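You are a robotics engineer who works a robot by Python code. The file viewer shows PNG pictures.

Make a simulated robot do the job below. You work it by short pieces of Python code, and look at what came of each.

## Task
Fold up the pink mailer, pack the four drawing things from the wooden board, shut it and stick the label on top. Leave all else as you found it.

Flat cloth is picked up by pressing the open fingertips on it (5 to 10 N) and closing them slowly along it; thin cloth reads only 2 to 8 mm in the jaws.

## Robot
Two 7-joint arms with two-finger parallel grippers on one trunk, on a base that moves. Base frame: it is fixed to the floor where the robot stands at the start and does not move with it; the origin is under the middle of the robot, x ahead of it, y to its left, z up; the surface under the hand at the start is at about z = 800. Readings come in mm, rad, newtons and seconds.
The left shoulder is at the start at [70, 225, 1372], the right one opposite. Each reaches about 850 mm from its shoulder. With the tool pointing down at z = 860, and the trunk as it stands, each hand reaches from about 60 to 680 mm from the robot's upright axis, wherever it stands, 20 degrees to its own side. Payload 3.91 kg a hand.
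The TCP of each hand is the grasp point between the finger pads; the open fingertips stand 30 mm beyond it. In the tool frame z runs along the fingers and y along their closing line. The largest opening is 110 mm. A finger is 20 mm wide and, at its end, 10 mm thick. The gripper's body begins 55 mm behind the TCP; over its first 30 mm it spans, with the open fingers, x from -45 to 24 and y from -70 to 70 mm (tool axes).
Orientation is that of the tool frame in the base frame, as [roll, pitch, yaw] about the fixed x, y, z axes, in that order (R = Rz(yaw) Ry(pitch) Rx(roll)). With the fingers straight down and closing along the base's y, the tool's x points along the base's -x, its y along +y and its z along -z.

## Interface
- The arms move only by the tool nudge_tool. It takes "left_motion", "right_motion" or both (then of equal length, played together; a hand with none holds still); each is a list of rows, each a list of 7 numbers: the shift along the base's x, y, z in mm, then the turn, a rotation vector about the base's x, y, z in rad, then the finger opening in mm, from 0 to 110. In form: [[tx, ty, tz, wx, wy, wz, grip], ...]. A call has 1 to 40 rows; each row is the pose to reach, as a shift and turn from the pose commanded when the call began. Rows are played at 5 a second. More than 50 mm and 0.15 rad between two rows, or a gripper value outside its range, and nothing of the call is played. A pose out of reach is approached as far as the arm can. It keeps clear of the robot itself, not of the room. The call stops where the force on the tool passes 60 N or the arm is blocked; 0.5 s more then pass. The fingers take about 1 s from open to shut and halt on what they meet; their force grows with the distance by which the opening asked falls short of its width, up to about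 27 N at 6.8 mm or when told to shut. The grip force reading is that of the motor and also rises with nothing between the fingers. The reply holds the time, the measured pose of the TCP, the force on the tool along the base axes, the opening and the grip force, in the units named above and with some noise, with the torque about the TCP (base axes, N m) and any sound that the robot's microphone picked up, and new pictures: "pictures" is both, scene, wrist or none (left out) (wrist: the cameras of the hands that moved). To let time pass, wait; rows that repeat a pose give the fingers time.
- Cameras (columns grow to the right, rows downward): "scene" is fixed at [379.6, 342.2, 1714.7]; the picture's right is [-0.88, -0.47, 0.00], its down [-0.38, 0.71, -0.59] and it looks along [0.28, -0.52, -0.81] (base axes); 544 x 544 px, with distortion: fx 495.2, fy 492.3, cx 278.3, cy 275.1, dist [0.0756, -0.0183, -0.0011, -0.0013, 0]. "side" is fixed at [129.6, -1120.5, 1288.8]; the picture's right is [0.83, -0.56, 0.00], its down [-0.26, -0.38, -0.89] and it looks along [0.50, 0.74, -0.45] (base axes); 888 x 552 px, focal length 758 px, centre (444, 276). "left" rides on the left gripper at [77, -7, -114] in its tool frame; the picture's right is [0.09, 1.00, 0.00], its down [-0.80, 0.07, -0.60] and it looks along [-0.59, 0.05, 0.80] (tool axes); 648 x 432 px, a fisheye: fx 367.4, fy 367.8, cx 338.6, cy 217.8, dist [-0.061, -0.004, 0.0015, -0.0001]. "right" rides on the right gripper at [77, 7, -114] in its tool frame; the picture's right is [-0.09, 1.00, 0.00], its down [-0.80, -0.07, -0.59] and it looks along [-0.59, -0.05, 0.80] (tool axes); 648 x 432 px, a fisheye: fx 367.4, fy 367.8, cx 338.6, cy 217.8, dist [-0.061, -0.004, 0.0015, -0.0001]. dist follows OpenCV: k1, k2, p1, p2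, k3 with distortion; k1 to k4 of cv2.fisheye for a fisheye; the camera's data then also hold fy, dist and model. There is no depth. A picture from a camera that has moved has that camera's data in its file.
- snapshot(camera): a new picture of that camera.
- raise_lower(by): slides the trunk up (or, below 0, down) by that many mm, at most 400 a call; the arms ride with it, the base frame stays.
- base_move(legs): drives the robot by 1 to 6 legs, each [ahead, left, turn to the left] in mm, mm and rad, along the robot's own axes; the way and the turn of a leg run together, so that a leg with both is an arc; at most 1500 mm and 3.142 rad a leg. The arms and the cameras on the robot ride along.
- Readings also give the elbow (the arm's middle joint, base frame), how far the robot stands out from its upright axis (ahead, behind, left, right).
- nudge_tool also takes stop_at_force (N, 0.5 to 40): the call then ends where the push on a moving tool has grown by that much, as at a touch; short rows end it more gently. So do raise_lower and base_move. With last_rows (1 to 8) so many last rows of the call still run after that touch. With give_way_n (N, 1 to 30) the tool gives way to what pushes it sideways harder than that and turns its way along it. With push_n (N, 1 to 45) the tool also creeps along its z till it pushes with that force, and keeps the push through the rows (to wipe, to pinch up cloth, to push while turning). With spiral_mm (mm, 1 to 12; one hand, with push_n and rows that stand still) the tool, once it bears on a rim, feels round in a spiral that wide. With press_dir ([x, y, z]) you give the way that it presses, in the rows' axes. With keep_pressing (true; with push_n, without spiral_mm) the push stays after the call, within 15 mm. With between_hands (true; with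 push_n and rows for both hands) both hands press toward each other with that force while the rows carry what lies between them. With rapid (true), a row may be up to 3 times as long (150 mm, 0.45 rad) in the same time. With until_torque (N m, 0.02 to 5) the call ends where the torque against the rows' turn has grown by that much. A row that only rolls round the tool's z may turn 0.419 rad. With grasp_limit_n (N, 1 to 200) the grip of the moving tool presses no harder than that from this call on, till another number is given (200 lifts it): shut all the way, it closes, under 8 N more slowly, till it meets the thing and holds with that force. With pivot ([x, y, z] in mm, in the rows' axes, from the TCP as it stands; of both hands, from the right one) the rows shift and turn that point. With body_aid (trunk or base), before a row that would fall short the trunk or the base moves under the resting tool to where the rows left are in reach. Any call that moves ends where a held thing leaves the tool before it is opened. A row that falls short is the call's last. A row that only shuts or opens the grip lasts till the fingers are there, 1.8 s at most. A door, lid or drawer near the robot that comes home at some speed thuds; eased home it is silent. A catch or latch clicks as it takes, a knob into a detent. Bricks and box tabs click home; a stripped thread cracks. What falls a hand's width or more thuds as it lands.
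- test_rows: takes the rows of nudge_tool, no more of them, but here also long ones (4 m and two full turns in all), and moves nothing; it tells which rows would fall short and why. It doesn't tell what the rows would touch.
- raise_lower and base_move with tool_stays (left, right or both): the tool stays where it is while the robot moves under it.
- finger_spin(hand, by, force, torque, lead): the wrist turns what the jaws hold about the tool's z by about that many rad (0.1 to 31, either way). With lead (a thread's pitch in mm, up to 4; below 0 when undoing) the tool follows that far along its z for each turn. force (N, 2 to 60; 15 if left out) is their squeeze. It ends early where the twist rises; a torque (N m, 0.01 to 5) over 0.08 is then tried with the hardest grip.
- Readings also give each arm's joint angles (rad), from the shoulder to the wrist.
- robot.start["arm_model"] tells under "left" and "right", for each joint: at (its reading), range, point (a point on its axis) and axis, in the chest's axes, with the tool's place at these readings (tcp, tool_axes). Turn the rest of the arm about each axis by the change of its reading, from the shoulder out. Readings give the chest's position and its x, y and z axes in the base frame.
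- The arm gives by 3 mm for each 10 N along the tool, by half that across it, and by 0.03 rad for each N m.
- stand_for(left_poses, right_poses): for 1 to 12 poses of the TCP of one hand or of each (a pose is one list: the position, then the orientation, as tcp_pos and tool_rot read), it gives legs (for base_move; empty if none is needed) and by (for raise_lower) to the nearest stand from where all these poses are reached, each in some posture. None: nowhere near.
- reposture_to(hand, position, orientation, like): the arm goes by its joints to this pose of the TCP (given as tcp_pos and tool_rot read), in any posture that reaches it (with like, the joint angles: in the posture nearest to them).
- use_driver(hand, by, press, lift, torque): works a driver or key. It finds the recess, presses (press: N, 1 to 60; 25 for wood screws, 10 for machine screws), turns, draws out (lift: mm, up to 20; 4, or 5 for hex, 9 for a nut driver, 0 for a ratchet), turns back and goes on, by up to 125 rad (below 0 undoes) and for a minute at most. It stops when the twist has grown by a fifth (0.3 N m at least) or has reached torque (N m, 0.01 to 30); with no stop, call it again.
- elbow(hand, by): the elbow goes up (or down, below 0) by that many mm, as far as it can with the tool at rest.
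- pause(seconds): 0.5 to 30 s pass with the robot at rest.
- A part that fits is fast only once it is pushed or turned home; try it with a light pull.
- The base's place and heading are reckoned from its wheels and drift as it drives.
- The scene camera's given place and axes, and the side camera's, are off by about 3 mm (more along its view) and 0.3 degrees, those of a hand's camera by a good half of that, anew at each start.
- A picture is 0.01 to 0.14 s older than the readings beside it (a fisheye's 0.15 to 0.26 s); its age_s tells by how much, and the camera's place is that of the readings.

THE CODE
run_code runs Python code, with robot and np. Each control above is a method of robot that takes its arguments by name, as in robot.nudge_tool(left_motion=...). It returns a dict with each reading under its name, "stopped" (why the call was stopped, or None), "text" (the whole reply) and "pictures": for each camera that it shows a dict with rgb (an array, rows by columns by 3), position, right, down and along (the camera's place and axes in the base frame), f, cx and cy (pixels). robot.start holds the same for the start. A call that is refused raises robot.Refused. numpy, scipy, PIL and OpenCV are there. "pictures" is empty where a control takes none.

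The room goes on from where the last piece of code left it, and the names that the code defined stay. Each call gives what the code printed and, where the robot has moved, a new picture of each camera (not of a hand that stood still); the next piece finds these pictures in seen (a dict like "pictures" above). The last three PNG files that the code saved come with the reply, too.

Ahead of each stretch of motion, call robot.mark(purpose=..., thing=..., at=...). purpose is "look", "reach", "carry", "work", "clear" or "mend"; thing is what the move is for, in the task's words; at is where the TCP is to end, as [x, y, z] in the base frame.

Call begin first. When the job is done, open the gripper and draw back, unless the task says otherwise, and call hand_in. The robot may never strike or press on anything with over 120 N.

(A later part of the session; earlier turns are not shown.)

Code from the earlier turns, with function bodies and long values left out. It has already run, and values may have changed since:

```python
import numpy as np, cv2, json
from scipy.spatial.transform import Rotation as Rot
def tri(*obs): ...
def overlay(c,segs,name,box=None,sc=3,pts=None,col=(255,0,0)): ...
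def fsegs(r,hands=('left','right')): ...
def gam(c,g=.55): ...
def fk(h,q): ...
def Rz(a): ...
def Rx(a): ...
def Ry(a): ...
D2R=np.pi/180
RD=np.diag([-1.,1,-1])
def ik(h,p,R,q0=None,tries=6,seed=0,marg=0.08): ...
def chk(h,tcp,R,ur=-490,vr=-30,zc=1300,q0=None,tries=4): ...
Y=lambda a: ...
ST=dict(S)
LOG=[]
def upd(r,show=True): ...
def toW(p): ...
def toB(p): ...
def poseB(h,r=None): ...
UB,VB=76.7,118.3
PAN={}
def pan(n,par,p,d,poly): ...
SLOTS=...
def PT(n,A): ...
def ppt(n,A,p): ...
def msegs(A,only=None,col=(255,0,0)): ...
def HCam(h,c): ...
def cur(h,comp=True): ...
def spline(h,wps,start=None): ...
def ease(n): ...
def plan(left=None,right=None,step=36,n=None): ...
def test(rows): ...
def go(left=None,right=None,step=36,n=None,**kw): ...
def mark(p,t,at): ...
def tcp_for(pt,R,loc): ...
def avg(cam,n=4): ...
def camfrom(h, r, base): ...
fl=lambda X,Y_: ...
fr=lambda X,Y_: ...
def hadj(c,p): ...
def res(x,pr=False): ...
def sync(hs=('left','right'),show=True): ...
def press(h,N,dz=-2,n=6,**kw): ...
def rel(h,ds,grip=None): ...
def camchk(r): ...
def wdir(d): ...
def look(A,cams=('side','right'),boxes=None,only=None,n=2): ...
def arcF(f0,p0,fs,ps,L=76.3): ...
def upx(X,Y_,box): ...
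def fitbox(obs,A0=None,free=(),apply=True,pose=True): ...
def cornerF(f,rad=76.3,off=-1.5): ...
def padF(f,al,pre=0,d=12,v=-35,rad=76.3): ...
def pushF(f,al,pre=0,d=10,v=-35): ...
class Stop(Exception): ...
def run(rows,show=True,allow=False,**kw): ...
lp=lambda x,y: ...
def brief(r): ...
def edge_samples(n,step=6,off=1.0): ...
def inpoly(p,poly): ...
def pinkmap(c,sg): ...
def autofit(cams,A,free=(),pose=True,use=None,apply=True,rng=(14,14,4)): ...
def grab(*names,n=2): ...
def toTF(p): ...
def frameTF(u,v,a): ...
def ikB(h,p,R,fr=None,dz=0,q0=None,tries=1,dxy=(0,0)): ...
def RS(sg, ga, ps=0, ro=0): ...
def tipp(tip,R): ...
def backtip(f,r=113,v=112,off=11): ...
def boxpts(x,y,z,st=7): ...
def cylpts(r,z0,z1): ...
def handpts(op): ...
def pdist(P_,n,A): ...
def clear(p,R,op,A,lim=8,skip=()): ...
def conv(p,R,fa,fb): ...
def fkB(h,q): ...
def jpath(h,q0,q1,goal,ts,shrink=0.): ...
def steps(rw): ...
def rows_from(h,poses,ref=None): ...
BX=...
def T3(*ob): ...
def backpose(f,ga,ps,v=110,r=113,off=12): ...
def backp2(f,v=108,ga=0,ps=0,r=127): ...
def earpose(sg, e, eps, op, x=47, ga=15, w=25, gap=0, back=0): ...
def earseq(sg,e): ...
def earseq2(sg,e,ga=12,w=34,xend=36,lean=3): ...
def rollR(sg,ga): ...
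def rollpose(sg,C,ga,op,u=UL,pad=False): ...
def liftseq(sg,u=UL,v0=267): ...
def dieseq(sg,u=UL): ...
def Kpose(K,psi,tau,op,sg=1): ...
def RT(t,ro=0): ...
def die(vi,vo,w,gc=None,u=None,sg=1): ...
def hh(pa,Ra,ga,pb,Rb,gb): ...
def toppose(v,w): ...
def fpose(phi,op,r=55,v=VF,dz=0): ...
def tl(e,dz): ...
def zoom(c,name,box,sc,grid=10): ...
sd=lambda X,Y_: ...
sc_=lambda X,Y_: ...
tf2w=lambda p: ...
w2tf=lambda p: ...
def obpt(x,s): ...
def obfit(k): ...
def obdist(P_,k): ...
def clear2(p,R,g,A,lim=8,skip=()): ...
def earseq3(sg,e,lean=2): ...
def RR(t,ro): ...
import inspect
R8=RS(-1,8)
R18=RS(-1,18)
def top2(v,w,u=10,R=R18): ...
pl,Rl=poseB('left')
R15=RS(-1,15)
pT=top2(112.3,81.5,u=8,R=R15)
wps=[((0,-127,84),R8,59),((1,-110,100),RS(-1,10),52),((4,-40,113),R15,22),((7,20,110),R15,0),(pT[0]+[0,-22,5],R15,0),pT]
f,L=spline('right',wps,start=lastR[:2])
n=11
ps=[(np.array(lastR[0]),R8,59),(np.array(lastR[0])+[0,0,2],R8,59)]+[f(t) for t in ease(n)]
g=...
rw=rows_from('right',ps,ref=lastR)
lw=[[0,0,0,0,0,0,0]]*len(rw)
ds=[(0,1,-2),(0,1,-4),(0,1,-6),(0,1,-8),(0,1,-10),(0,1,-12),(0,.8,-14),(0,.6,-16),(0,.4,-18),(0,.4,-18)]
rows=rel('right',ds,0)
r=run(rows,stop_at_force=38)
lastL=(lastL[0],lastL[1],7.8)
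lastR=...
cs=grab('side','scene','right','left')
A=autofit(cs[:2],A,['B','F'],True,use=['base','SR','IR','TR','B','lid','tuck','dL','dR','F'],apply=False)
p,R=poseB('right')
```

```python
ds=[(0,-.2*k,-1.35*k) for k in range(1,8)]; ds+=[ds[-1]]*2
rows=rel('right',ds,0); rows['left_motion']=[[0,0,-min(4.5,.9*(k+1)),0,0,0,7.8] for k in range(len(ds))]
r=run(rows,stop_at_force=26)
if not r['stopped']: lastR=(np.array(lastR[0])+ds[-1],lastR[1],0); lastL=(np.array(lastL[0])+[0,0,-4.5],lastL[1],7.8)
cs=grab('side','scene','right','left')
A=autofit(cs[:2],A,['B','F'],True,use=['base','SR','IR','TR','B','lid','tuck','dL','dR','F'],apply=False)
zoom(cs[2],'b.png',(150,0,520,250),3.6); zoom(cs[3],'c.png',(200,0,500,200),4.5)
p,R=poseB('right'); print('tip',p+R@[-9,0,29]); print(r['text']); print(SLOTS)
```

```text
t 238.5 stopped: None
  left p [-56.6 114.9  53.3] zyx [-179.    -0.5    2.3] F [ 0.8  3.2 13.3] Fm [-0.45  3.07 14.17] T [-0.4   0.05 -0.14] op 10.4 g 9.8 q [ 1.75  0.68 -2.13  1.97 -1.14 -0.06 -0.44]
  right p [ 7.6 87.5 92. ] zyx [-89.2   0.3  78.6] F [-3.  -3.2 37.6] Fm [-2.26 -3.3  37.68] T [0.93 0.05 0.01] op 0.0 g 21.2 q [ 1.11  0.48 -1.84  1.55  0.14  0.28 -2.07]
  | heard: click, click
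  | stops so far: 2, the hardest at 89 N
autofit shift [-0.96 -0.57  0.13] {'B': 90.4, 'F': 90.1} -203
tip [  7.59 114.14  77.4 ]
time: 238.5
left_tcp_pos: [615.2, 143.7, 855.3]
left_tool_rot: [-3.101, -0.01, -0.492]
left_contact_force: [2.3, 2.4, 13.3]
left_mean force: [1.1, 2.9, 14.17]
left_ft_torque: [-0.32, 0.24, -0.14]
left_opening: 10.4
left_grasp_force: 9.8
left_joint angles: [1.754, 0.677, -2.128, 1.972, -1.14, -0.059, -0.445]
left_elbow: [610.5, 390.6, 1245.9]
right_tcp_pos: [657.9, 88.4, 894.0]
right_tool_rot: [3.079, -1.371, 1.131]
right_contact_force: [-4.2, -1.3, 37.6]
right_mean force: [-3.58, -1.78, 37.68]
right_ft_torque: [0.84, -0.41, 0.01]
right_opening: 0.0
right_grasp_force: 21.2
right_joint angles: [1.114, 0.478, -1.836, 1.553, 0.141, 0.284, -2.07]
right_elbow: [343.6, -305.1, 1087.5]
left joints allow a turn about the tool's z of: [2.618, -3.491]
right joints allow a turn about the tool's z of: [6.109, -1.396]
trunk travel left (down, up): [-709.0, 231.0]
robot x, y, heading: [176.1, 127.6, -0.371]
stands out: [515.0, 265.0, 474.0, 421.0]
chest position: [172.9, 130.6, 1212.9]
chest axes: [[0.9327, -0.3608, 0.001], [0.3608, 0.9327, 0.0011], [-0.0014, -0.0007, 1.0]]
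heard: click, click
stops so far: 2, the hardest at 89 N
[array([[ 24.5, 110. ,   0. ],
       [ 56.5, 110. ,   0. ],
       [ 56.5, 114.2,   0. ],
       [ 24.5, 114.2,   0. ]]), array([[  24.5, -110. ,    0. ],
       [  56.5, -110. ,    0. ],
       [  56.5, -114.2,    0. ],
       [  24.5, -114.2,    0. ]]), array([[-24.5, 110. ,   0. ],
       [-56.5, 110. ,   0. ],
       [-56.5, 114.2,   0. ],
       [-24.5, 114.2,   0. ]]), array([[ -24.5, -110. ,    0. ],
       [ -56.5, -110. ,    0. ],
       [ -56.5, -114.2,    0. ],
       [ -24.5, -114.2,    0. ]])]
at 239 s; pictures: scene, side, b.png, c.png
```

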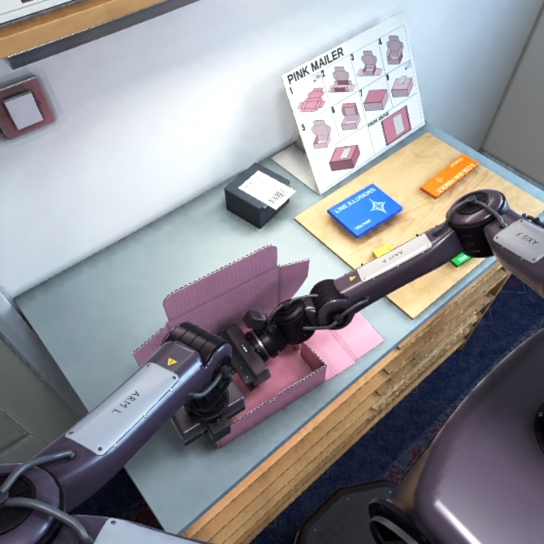

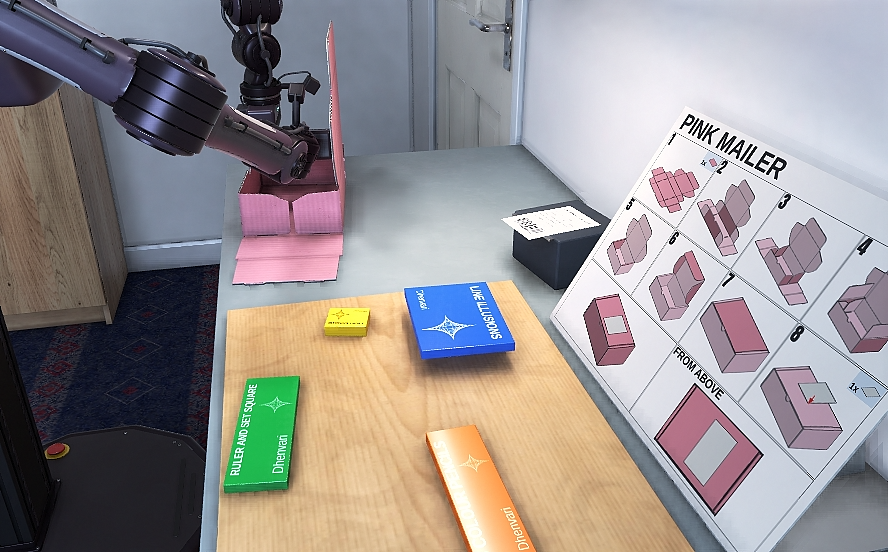

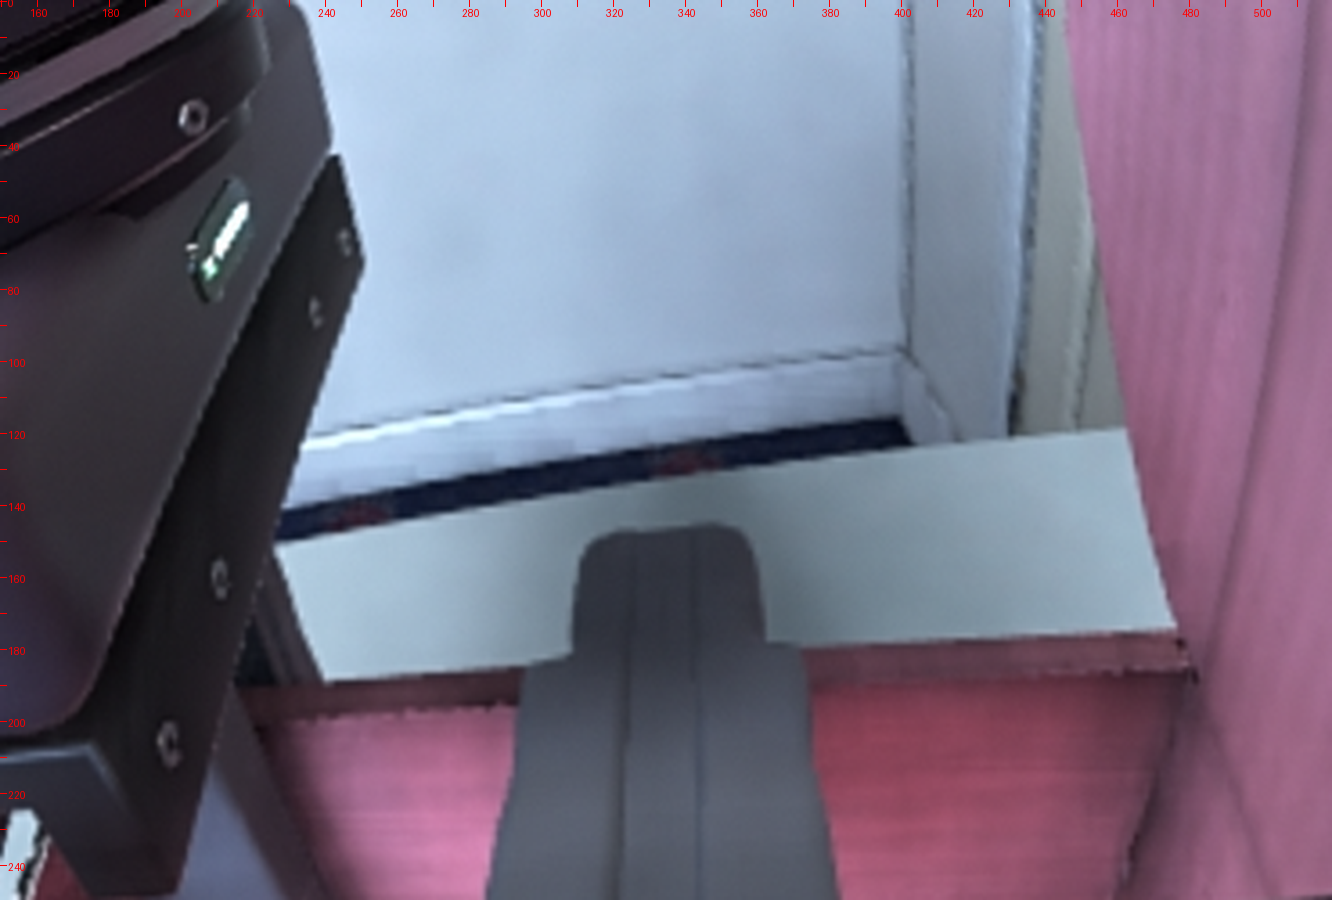

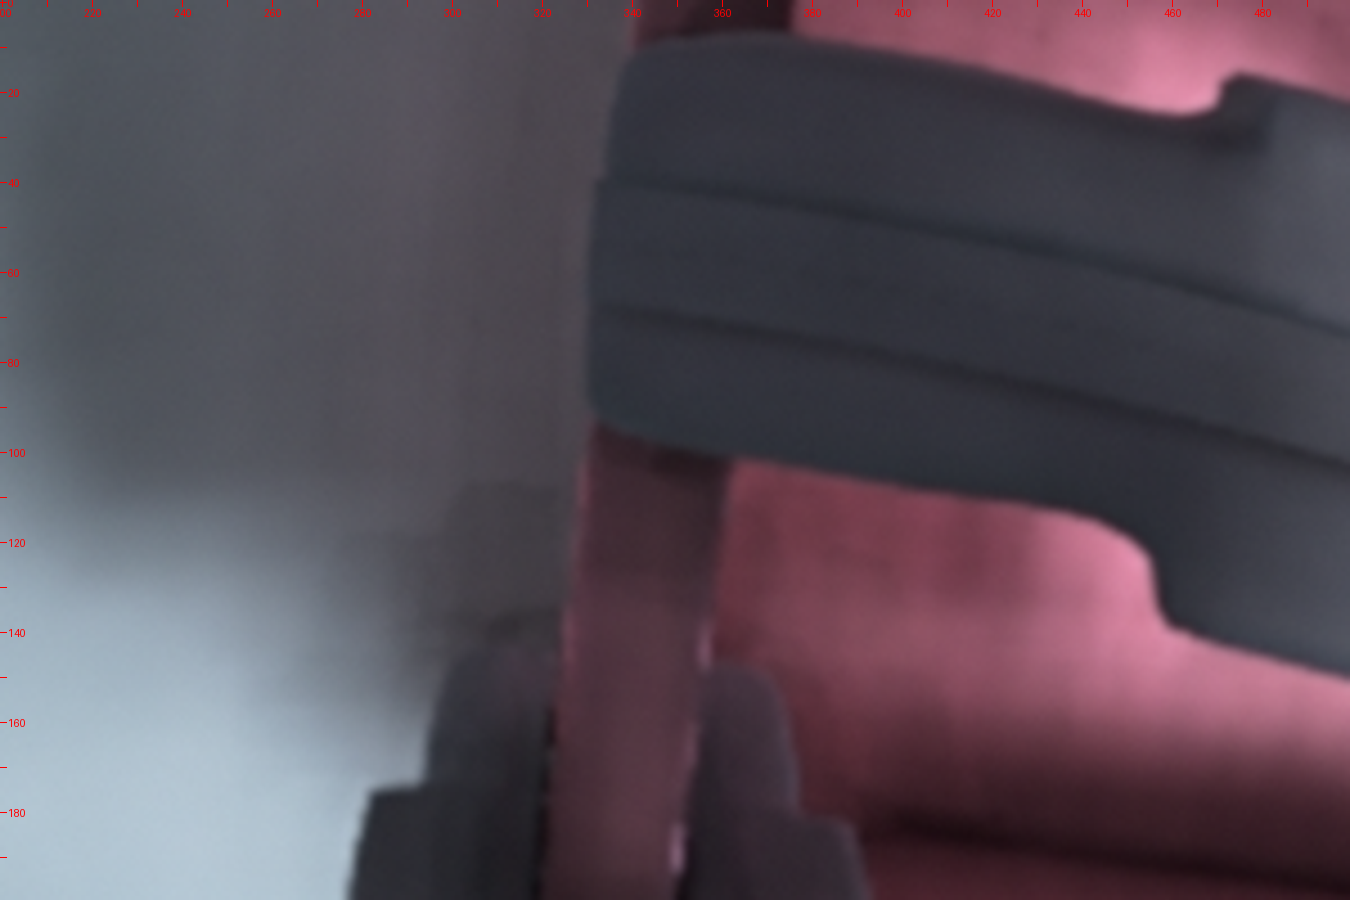

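```python
print(len(LOG),type(LOG[-1]))
for i,r in enumerate(LOG):
    if isinstance(r,dict) and r.get('time',0)>105:
        s='%d t%.1f %s'%(i,r['time'],'STOP' if r.get('stopped') else '')
        for h in('left','right'):
            p,R=poseB(h,r); e=Rot.from_matrix(R@RD.T).as_euler('zyx',degrees=True)
            s+=' | %s p%s e%s F%s op%.1f g%.0f'%(h[0],p.round(0),e.round(0),(np.array(r[h+'_contact_force'])@Rz(BX['th'])).round(0),r[h+'_opening'],r[h+'_grasp_force'])
        print(s)
import linecache
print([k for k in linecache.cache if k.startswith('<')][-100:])
```

```text
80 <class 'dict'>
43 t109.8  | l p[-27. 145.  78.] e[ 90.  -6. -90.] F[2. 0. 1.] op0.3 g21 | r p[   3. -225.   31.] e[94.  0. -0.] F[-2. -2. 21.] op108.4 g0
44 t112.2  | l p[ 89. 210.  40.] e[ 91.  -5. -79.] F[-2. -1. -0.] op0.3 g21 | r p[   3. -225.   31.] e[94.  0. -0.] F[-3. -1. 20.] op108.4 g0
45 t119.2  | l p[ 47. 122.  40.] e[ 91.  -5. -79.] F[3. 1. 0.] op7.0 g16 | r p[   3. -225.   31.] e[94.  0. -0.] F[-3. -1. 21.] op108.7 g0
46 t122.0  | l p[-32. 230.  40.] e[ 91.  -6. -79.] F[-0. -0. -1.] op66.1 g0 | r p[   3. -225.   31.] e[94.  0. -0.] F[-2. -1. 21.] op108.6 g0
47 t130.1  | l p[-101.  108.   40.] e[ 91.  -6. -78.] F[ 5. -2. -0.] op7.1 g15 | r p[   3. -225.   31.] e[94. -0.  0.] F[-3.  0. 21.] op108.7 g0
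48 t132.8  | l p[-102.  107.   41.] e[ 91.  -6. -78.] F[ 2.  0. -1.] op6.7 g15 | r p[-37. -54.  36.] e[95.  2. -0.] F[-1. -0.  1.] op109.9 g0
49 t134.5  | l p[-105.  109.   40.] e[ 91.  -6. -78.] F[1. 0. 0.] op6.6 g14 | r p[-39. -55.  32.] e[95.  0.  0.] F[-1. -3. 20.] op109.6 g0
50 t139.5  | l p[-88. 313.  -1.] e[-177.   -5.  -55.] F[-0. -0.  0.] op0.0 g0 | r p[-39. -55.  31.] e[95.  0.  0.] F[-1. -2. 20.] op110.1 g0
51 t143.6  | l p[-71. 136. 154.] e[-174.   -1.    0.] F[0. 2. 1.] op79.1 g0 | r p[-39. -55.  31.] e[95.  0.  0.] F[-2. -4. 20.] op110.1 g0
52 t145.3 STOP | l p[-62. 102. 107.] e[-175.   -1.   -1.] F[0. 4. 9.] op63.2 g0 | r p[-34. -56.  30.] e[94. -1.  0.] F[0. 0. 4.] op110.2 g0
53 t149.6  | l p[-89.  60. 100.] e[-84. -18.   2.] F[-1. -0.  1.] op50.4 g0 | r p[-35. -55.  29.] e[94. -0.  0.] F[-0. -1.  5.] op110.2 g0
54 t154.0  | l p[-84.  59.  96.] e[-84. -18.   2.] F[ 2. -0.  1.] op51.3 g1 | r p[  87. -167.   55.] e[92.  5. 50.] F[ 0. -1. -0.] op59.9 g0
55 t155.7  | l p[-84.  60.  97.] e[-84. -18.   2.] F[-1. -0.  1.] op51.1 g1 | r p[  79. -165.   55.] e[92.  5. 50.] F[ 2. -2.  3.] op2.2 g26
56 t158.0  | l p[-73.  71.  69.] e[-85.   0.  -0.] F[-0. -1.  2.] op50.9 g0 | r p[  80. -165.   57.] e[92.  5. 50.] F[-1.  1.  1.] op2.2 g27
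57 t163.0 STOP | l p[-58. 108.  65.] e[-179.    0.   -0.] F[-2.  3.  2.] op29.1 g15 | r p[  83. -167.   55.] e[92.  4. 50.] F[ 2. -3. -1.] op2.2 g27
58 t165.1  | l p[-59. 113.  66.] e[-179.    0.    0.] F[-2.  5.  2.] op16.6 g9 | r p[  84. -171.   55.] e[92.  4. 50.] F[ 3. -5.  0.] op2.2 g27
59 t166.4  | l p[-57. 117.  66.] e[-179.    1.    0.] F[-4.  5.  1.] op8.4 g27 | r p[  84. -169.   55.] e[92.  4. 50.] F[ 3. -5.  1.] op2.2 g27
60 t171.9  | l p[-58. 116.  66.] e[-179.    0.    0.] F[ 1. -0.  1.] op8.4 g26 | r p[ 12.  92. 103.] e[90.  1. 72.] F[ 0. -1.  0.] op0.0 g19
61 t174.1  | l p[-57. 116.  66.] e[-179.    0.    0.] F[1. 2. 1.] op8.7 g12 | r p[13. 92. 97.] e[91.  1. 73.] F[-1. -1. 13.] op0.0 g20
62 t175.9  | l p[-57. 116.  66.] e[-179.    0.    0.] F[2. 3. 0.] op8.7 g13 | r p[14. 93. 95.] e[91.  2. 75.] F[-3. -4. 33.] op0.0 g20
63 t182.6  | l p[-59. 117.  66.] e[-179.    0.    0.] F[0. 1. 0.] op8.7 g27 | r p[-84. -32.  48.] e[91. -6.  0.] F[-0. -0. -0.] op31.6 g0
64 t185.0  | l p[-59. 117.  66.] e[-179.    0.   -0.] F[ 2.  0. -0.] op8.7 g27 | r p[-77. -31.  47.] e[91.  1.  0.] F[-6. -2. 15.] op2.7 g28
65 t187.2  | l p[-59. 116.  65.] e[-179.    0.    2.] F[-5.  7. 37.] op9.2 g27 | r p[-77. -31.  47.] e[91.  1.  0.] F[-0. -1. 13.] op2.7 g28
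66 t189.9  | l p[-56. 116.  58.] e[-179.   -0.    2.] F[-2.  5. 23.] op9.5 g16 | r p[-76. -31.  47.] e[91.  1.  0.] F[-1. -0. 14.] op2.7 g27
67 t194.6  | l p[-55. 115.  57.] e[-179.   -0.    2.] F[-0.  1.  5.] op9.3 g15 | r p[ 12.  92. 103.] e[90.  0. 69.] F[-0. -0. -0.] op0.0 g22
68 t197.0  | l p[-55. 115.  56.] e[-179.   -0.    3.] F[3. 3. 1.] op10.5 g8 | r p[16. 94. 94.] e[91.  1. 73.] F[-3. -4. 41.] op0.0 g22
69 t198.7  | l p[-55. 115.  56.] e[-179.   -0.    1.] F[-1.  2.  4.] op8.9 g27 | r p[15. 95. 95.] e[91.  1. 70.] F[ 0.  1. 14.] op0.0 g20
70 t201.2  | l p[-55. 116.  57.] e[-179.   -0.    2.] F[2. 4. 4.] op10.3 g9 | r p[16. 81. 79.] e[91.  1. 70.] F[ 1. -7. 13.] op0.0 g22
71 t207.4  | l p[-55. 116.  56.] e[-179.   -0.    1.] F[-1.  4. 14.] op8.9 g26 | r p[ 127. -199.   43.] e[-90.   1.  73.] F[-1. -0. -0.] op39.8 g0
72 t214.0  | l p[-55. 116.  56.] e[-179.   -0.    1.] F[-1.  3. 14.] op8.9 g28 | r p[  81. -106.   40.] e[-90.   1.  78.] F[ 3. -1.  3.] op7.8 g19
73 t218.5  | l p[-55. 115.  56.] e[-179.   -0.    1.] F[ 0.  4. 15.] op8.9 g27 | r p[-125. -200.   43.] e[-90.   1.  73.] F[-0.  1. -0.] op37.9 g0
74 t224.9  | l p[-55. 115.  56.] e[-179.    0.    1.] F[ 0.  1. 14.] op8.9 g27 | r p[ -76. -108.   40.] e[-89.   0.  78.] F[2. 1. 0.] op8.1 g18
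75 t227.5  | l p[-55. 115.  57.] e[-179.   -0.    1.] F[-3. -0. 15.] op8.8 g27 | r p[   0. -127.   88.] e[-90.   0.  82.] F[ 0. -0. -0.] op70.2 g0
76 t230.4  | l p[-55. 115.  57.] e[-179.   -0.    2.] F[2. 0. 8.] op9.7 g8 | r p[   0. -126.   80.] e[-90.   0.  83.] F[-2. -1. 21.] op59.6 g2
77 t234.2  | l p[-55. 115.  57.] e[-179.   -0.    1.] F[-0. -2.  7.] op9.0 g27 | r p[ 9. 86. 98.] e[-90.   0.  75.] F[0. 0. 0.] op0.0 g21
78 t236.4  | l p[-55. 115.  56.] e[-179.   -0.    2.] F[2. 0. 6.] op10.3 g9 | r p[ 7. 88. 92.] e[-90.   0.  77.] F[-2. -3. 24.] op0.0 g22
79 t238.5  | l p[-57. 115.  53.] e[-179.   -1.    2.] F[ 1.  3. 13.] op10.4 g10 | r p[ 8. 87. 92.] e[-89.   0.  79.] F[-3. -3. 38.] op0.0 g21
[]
at 239 s; pictures: none, as the robot has not moved
```

```python
fn=die.__code__.co_filename; print(fn, Kpose.__code__.co_filename, liftseq.__code__.co_filename, fpose.__code__.co_filename, top2.__code__.co_filename)
ks=[k for k in linecache.cache]; print([k for k in ks if not k.startswith('/usr')][:120])
```

```text
code87 code79 code72 code95 code124
['code0', 'code1', 'code2', 'code3', 'code4', 'code5', 'code6', 'code7', 'code8', 'code9', 'code10', 'code11', 'code12', 'code13', 'code14', 'code15', 'code16', 'code17', 'code18', 'code19', 'code20', 'code21', 'code22', 'code23', 'code24', 'code25', 'code26', 'code27', 'code28', 'code29', 'code30', 'code31', 'code32', 'code33', 'code34', 'code35', 'code36', 'code37', 'code38', 'code39', 'code40', 'code41', 'code42', 'code43', 'code44', 'code45', 'code46', 'code47', 'code48', 'code49', 'code50', 'code51', 'code52', 'code53', 'code54', 'code55', 'code56', 'code57', 'code58', 'code59', 'code60', 'code61', 'code62', 'code63', 'code64', 'code65', 'code66', 'code67', 'code68', 'code69', 'code70', 'code71', 'code72', 'code73',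 'code74', 'code75', 'code76', 'code77', 'code78', 'code79', 'code80', 'code81', 'code82', 'code83', 'code84', 'code85', 'code86', 'code87', 'code88', 'code89', 'code90', 'code91', 'code92', 'code93', 'code94', 'code95', 'code96', 'code97', 'code98', 'code99', 'code100', 'code101', 'code102', 'code103', 'code104', 'code105', 'code106', 'code107', 'code108', 'code109', 'code110', 'code111', 'code112', 'code113', 'code114', 'code115', 'code116', 'code117', 'code118', 'code119']
at 239 s; pictures: none, as the robot has not moved
```

```python
print(lastL,lastR); print(PAN['dR'][3])
A.update(SL=90,TL=72,IL=108,eBR=91,eFR=93,B=90.4,F=90)
PV=np.array([0,119.8,-2.6])
def tilt(p,R,phi): Q=Rx(-phi*D2R); return PV+Q@(np.array(p,float)-PV),Q@R
def untilt(p,R,phi): return tilt(p,R,-phi)
UR=-52
pre=rollpose(-1,(293,23),36,0,u=UR)
print(pre)
Ra=RS(-1,18,0,25); Rb=RS(-1,26,0,65)
print((Ra@[1,0,0]).round(2),(Rb@[1,0,0]).round(2),(pre[1]@[1,0,0]).round(2))
p0=np.array(lastR[0])
wps=[(np.array([8,86,100.]),R15,0),((5,55,110),R15,0),((-8,-40,120),RS(-1,16,0,5),0),((-32,-160,124),Ra,0),((-48,-280,100),Rb,0),((UR,-324,58),RS(-1,34,0,86),0),pre]
f,L=spline('right',wps,start=lastR[:2]); n=19; print(L)
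psR=[(p0+[0,.4,4],lastR[1],0),(p0+[0,.8,11],lastR[1],0)]+[f(t) for t in ease(n)][1:]+[pre]
N=len(psR)
phis=np.interp(range(N),[N-10,N-3],[0,5.8])
pn=np.array([lastL[0][0],115.3,52.3]); Rn=Y(181)
psL=[]
for i,ph in enumerate(phis):
    a=min(1,i/6); 
    Rr=Rot.from_rotvec(Rot.from_matrix(Rn@lastL[1].T).as_rotvec()*np.clip((i-(N-13))/3,0,1)).as_matrix()@lastL[1]
    psL.append((*tilt(np.array(lastL[0])*(1-a)+pn*a,Rr,ph),0))
for i,((p,R,g),ph) in enumerate(zip(psR,phis)):
    pb,Rb_=untilt(p,R,ph)
    print(i,p.round(0),round(ph,1),[c for c in clear(pb,Rb_,g,A,12) if c[1]!='table'],[c for c in clear2(p,R,g,A,8) if c[1] not in PAN],hh(p,R,g,psL[i][0],psL[i][1],9)[0],psL[i][0].round(1))
rows=dict(right_motion=rows_from('right',psR,ref=lastR),left_motion=rows_from('left',psL,ref=lastL)); print(steps(rows['right_motion']))
print(robot.test_rows(**rows)['text'])
```

```text
(array([-56.22, 116.08,  49.07]), array([[ 1.  ,  0.02,  0.  ],
       [ 0.02, -1.  ,  0.05],
       [ 0.  , -0.05, -1.  ]]), 7.8) (array([ 8.  , 85.62, 70.25]), array([[-0.  ,  1.  ,  0.  ],
       [ 0.26,  0.  ,  0.97],
       [ 0.97,  0.  , -0.26]]), 0)
[[ 153. -107.    0.]
 [ 157. -122.    0.]
 [ 166. -137.    0.]
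 [ 178. -150.    0.]
 [ 196. -163.    0.]
 [ 217. -174.    0.]
 [ 272. -174.    0.]
 [ 294. -107.    0.]]
(array([ -52.  , -323.44,   32.14]), array([[ 1.  ,  0.  ,  0.  ],
       [ 0.  , -0.59,  0.81],
       [ 0.  , -0.81, -0.59]]), 0)
[0.42 0.28 0.86] [0.91 0.19 0.38] [1. 0. 0.]
638.1779719652958
0 [ 8. 86. 74.] 0.0 [('f+', 'eBL', 0.3), ('f+', 'SL', 0.3), ('f+', 'TL', 0.1), ('f+', 'IL', -1.2), ('f-', 'eFL', 2.1), ('f-', 'eBL', 1.3), ('f-', 'SL', 0.3), ('f-', 'TL', 0.1), ('f-', 'IL', -1.2), ('j6', 'lid', 11.9), ('j6', 'eBR', 8.2)] [] 21.2 [-56.2 116.1  49.1]
1 [ 8. 86. 81.] 0.0 [('f+', 'eBL', 0.9), ('f+', 'SL', 1.9), ('f+', 'TL', -0.5), ('f+', 'IL', -1.2), ('f-', 'eFL', 7.6), ('f-', 'eBL', 5.4), ('f-', 'SL', 1.9), ('f-', 'TL', -0.5), ('f-', 'IL', -1.2), ('j6', 'lid', 11.7)] [] 20.5 [-56.2 116.   49.6]
2 [  7.  77. 106.] 0.0 [] [] 24.0 [-56.2 115.8  50.1]
3 [  3.  37. 113.] 0.0 [] [] 23.5 [-56.2 115.7  50.7]
4 [ -2.   1. 117.] 0.0 [] [] 33.4 [-56.2 115.6  51.2]
5 [ -7. -35. 120.] 0.0 [] [] 64.5 [-56.2 115.4  51.8]
6 [-14. -73. 122.] 0.0 [] [] 100.3 [-56.2 115.3  52.3]
7 [ -22. -111.  123.] 0.0 [] [] 138.0 [-56.2 115.3  52.3]
8 [ -30. -146.  124.] 0.0 [] [] 172.5 [-56.2 115.3  52.3]
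9 [ -34. -174.  124.] 0.0 [] [] 201.1 [-56.2 115.3  52.3]
10 [ -38. -198.  122.] 0.0 [] [] 226.3 [-56.2 115.3  52.3]
11 [ -41. -220.  118.] 0.0 [] [] 249.3 [-56.2 115.3  52.3]
12 [ -43. -240.  114.] 0.8 [] [] 270.9 [-56.2 116.1  52.4]
13 [ -46. -258.  108.] 1.7 [] [] 290.8 [-56.2 116.9  52.4]
14 [ -48. -275.  102.] 2.5 [] [] 309.7 [-56.2 117.7  52.4]
15 [ -49. -292.   95.] 3.3 [] [] 329.2 [-56.2 118.5  52.5]
16 [ -51. -310.   84.] 4.1 [] [] 350.0 [-56.2 119.3  52.5]
17 [ -52. -322.   68.] 5.0 [] [] 366.4 [-56.2 120.1  52.5]
18 [ -52. -324.   49.] 5.8 [] [] 374.0 [-56.2 120.9  52.5]
19 [ -52. -323.   32.] 5.8 [] [] 377.3 [-56.2 120.9  52.5]
20 [ -52. -323.   32.] 5.8 [] [] 377.3 [-56.2 120.9  52.5]
(np.float64(40.41258287553803), np.float64(0.12225631646844788))
every row is in reach
at 239 s; pictures: scene, side
```

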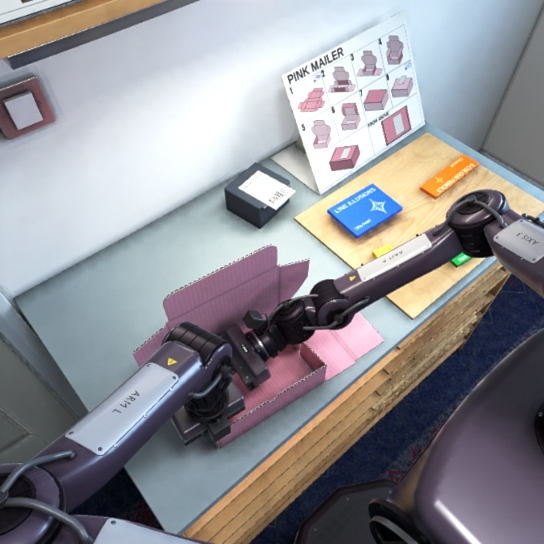

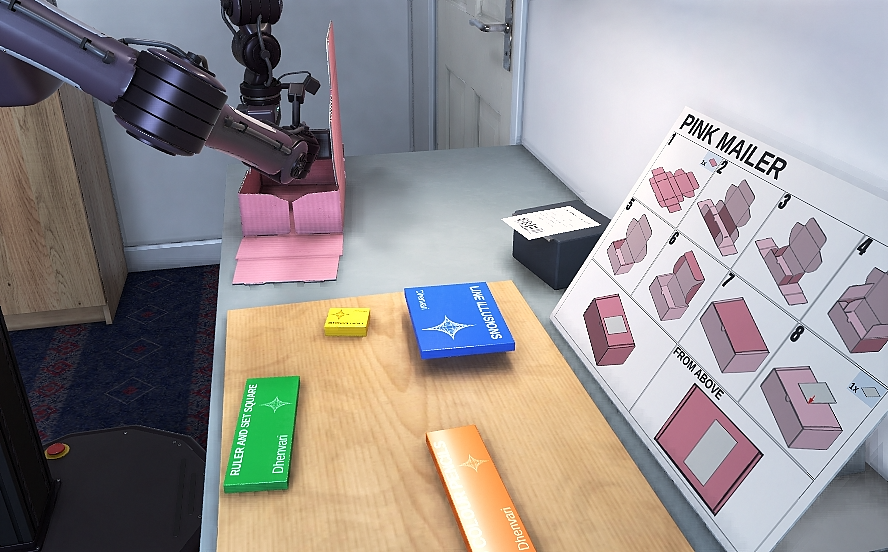

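```python
psR2=psR[:2]+[(p0+[0,.5,22],lastR[1],0)]+psR[2:]
psL2=psL[:1]+psL
rows=dict(right_motion=rows_from('right',psR2,ref=lastR),left_motion=rows_from('left',psL2,ref=lastL))
mark('reach','right inner wall panel of the pink mailer',pre[0])
r=run(rows); lastR=pre; lastL=psL2[-1]
cs=grab('side','scene','right')
def tsegs(A,phi,only=None):
    return [(toW(tilt(toB(a),np.eye(3),phi)[0]),toW(tilt(toB(b),np.eye(3),phi)[0]),c) for a,b,c in msegs(A,only)]
overlay(cs[0],tsegs(A,5.8)+fsegs(ST),'a.png',(190,90,420,330),5,col=(0,255,0))
overlay(cs[1],tsegs(A,5.8)+fsegs(ST),'b.png',(120,200,450,480),4,col=(0,255,0))
overlay(cs[2],tsegs(A,5.8)+fsegs(ST),'c.png',None,2,col=(0,255,0))
```

```text
t 244.0 stopped: None
  left p [-55.3 119.3  54.2] zyx [-179.1   -0.7   -5.2] F [0.5 0.1 4.5]  T [ 0.13 -0.24 -0.05] op 8.9 g 26.9 q [ 1.75  0.81 -2.12  2.   -1.05 -0.02 -0.56]
  right p [ -52.9 -322.6   31.2] zyx [-179.8    0.2   54.1] F [-0.8 -0.7 -1.1]  T [0.02 0.01 0.01] op 0.0 g 21.0 q [ 1.14  1.52 -1.87  1.9  -0.45  0.62 -1.05]
  | stops so far: 2, the hardest at 89 N
at 244 s; pictures: scene, right, left, side, a.png, b.png, c.png
```

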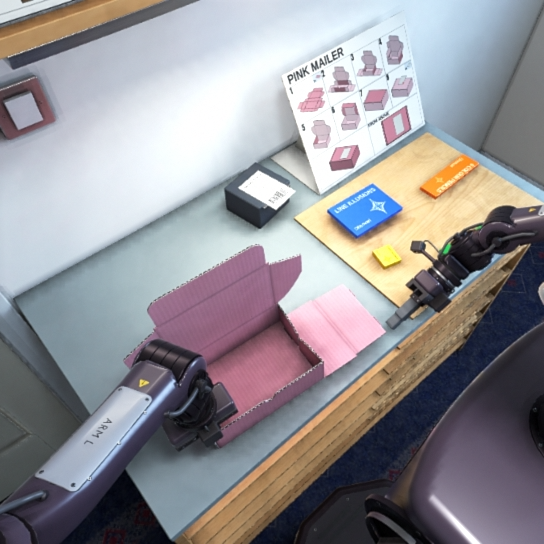

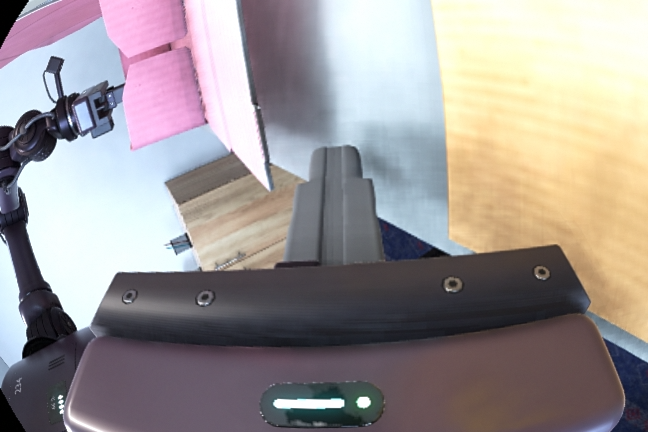

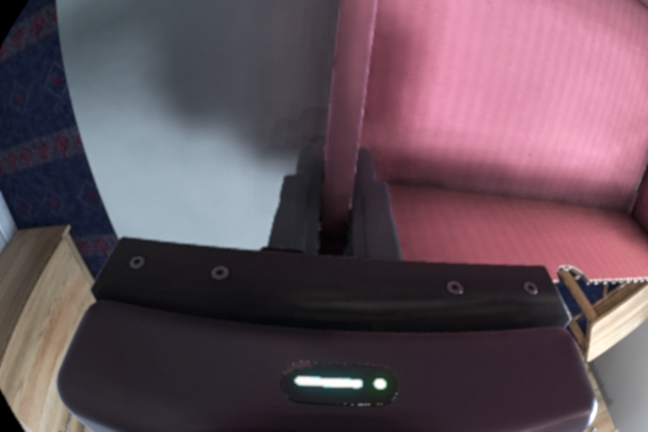

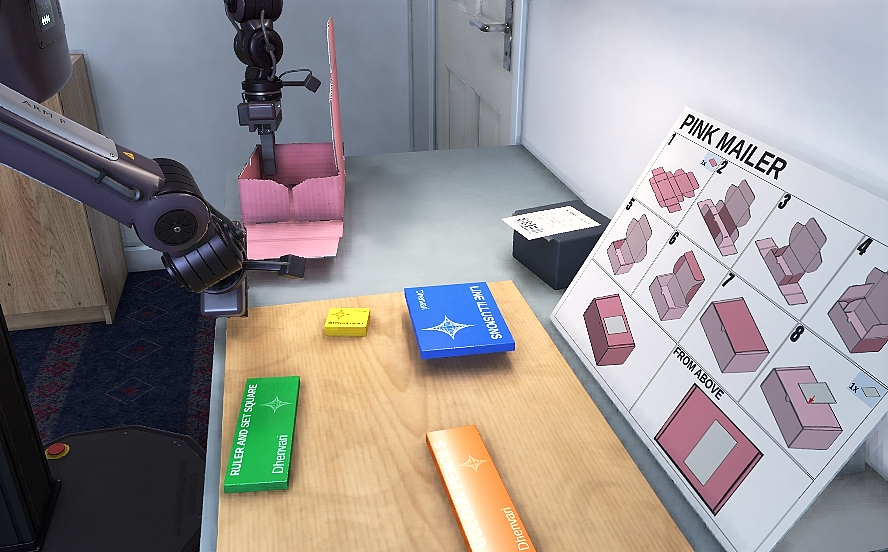

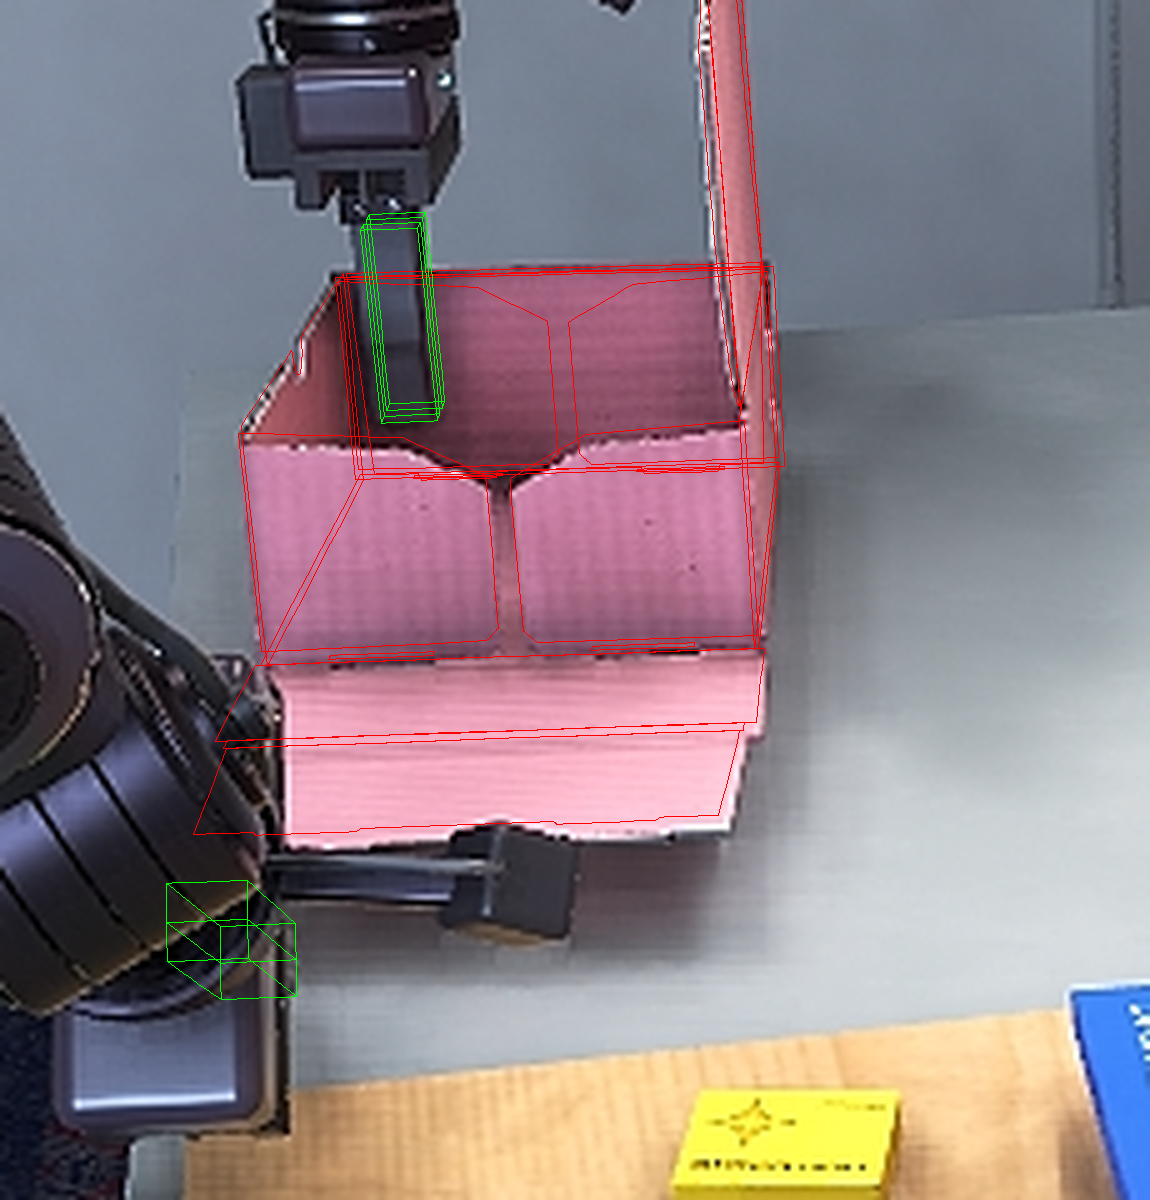

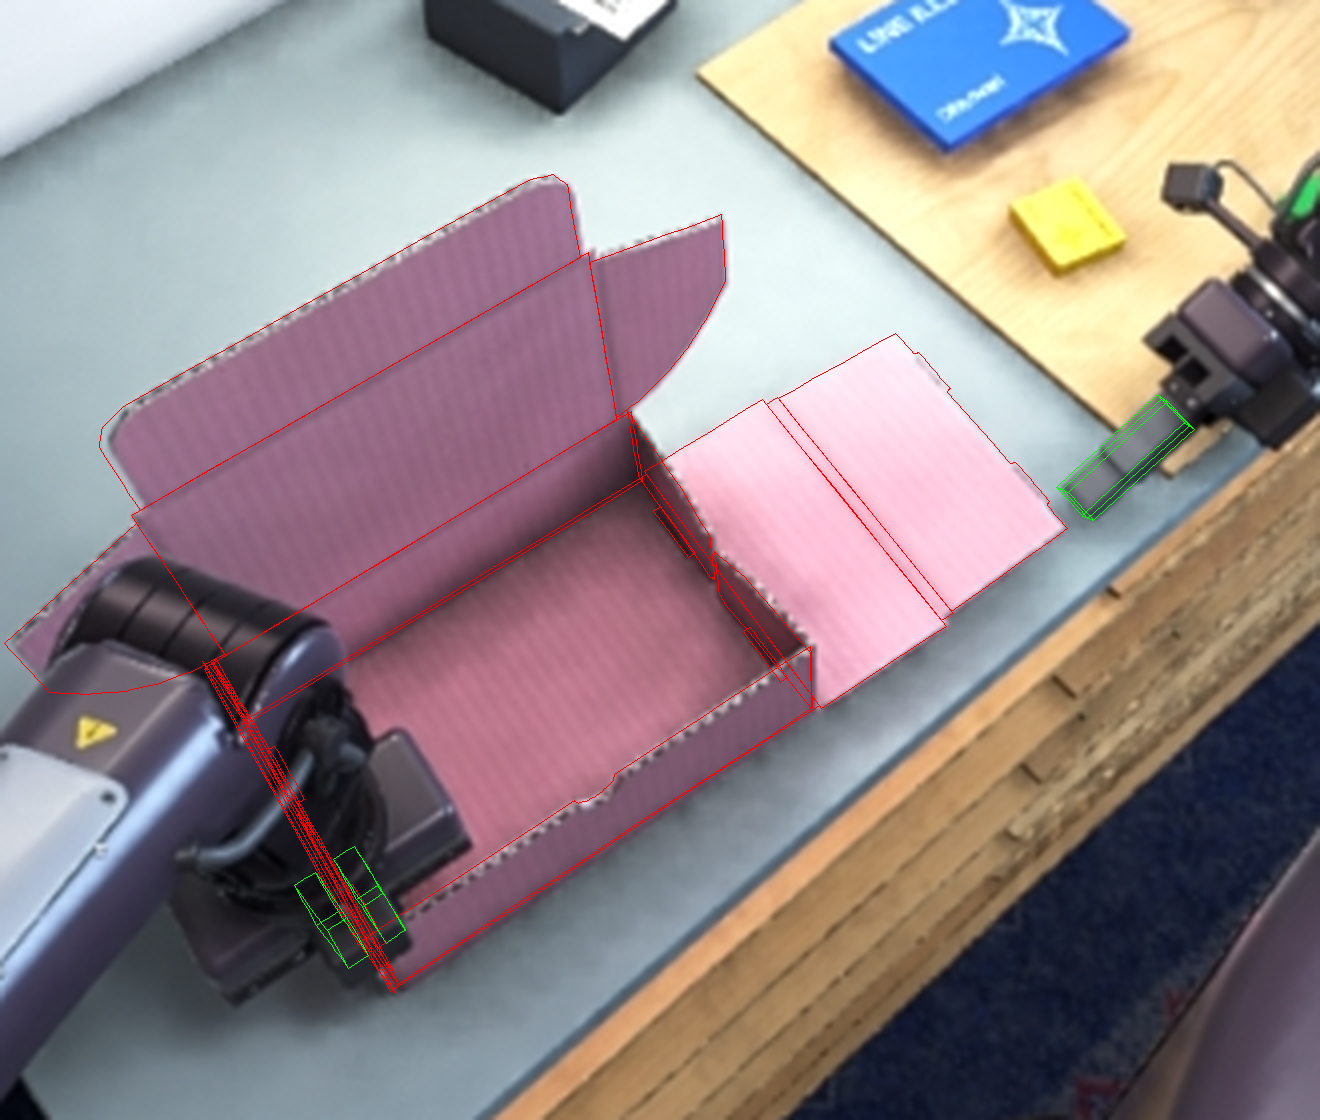

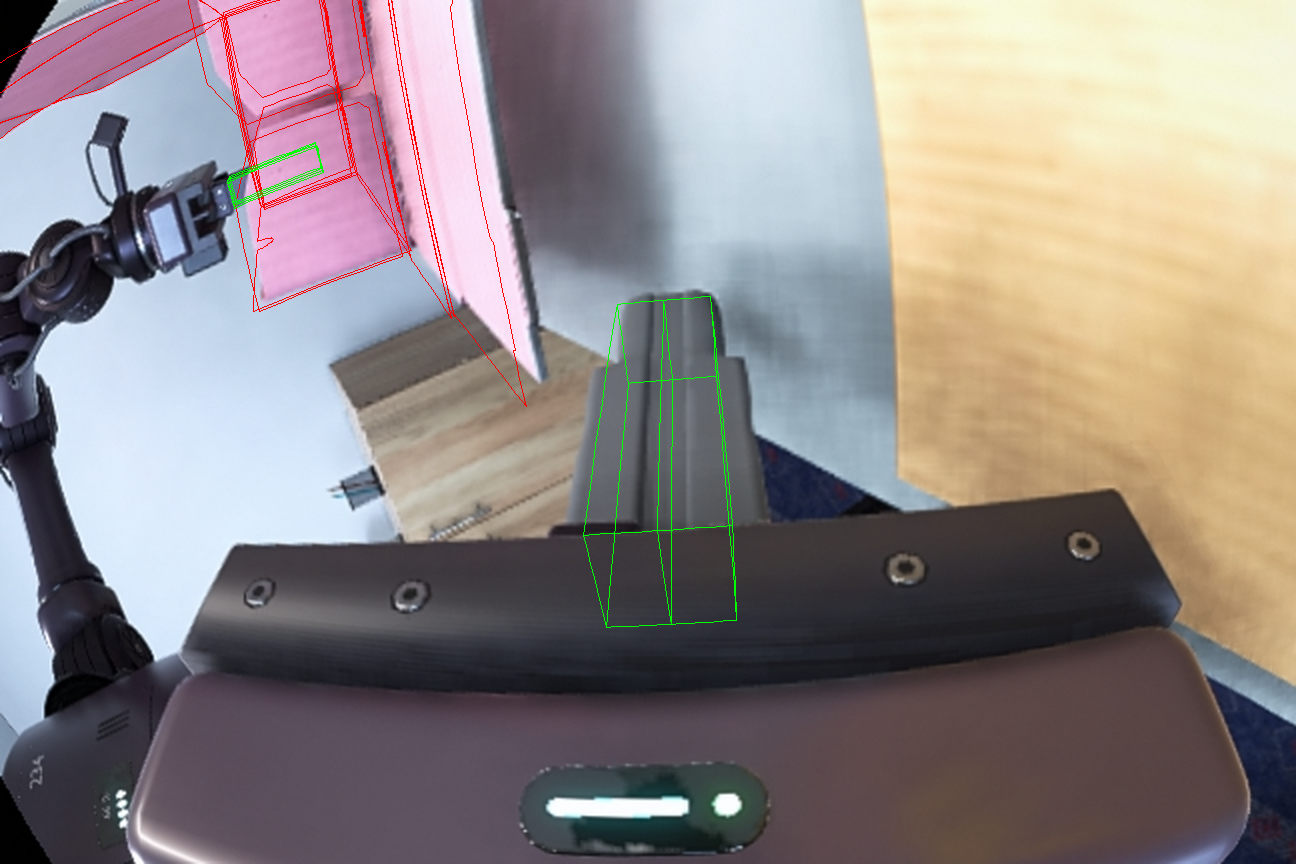

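```python
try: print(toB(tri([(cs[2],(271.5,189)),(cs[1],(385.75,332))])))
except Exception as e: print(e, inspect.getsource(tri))
ls=liftseq(-1,UR)
psR=[rollpose(-1,C,36,0,u=UR) for C in [(284,20),(273,19),(266,21),(264,28)]]+[x[:3] for x in ls[1:6]]
a=62*D2R; psR+=[rollpose(-1,np.array([VB,-1.3])+138.6*np.array([np.cos(a),np.sin(a)])+1.3*np.array([np.sin(a),-np.cos(a)]),54,72,u=UR)]
phis=[5.8,5.8,5.8,5,3.6,2,.6,0,0,0]
psL=[(*tilt(pn+[0,0,-.5*(i>6)],Rn,ph),0) for i,ph in enumerate(phis)]
psL[-2]=psL[-1]=(*tilt(pn+[0,0,-1.5],Rn,-.6),0)
for p,R,g in psR: print(p.round(1),g,[c for c in clear2(p,R,g,A,10,skip=('IR','TR','SR'))])
rows=dict(right_motion=rows_from('right',psR,ref=lastR),left_motion=rows_from('left',psL,ref=lastL)); print(steps(rows['right_motion']))
print(robot.test_rows(**rows)['text'])
rw=rows_from('right',psR+[x[:3] for x in ls[6:]],ref=lastR); print(robot.test_rows(right_motion=rw)['text'])
```

```text
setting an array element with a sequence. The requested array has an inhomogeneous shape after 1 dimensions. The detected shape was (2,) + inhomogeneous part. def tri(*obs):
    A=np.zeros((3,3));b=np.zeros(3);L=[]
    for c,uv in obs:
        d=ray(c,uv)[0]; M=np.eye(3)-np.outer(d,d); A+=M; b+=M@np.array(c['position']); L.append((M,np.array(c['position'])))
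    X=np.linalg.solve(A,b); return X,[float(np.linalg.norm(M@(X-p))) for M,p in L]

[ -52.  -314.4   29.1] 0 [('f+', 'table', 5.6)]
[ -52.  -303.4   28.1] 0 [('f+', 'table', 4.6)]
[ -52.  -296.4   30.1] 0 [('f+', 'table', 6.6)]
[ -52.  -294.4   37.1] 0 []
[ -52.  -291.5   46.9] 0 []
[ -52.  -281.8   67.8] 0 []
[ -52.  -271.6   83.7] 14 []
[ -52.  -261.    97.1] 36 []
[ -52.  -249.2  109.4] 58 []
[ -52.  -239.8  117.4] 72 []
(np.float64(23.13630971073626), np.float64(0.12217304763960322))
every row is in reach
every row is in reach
at 244 s; pictures: scene, side
```

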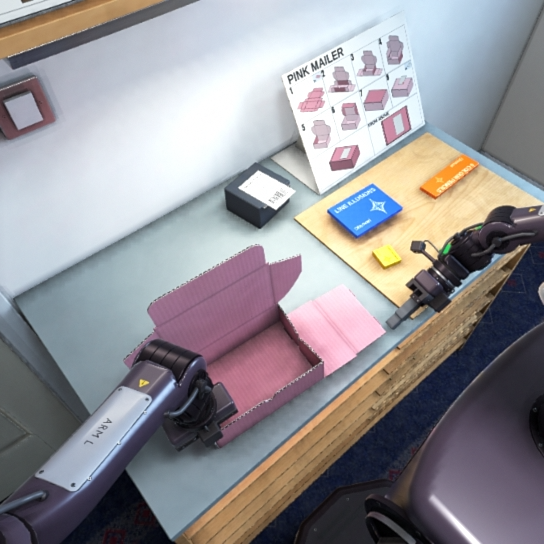

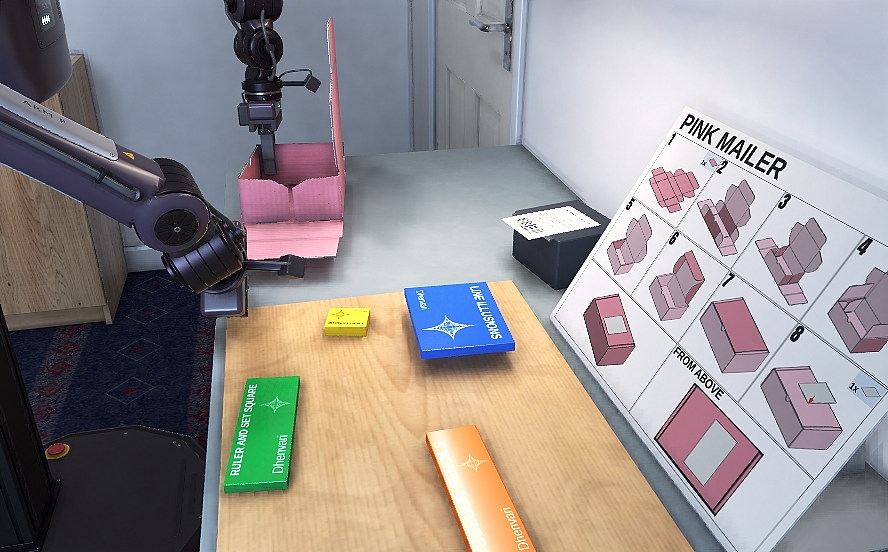

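```python
X=T3((cs[2],(271.5,189)),(cs[1],(385.75,332))); print(X)
assert 24<X[0][2]<42 and -282<X[0][1]<-266
for k,t_ in((-3,0),(-2,.8),(-1,1.5)): psL[k]=(pn+[0,0,-1.5],Rx(t_*D2R)@Rn,0)
rows=dict(right_motion=rows_from('right',psR,ref=lastR),left_motion=rows_from('left',psL,ref=lastL))
mark('work','right side wall of the pink mailer',psR[-1][0])
r=run(rows); lastR=psR[-1]; lastL=psL[-1]
cs=grab('side','scene','right','left')
A.update(SR=62,TR=0,IR=0)
old=dict(BX)
A=autofit(cs[:2],A,['B','F','SR'],True,use=['base','SR','IR','B','lid','tuck','dL','dR','F'],apply=False)
overlay(cs[0],msegs(A)+fsegs(ST),'a.png',(190,90,420,330),5,col=(0,255,0))
overlay(cs[1],msegs(A)+fsegs(ST),'b.png',(120,200,450,480),4,col=(0,255,0))
overlay(cs[2],msegs(A)+fsegs(ST),'c.png',None,2,col=(0,255,0))
```

```text
(array([ -67.4, -272.7,   33.6]), array([1.7, 1.7]))
t 246.5 stopped: None
  left p [-56.1 114.1  54.5] zyx [-179.    -0.6    0.8] F [-3.7  2.9 10. ]  T [-0.49 -0.27 -0.04] op 8.9 g 27.1 q [ 1.76  0.7  -2.13  1.98 -1.12 -0.06 -0.46]
  right p [ -52.1 -240.5  115.4] zyx [179.8  -0.2  36.2] F [-0.2 -1.6  0.5]  T [ 0.04 -0.01  0.01] op 72.5 g 0.1 q [ 1.46  1.44 -1.77  2.25 -0.83  0.18 -0.64]
  | stops so far: 2, the hardest at 89 N
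autofit shift [-1.97 -0.22  0.61] {'B': 89.9, 'F': 91.4, 'SR': 63.0} -158
at 246 s; pictures: scene, right, left, side, a.png, b.png, c.png
```

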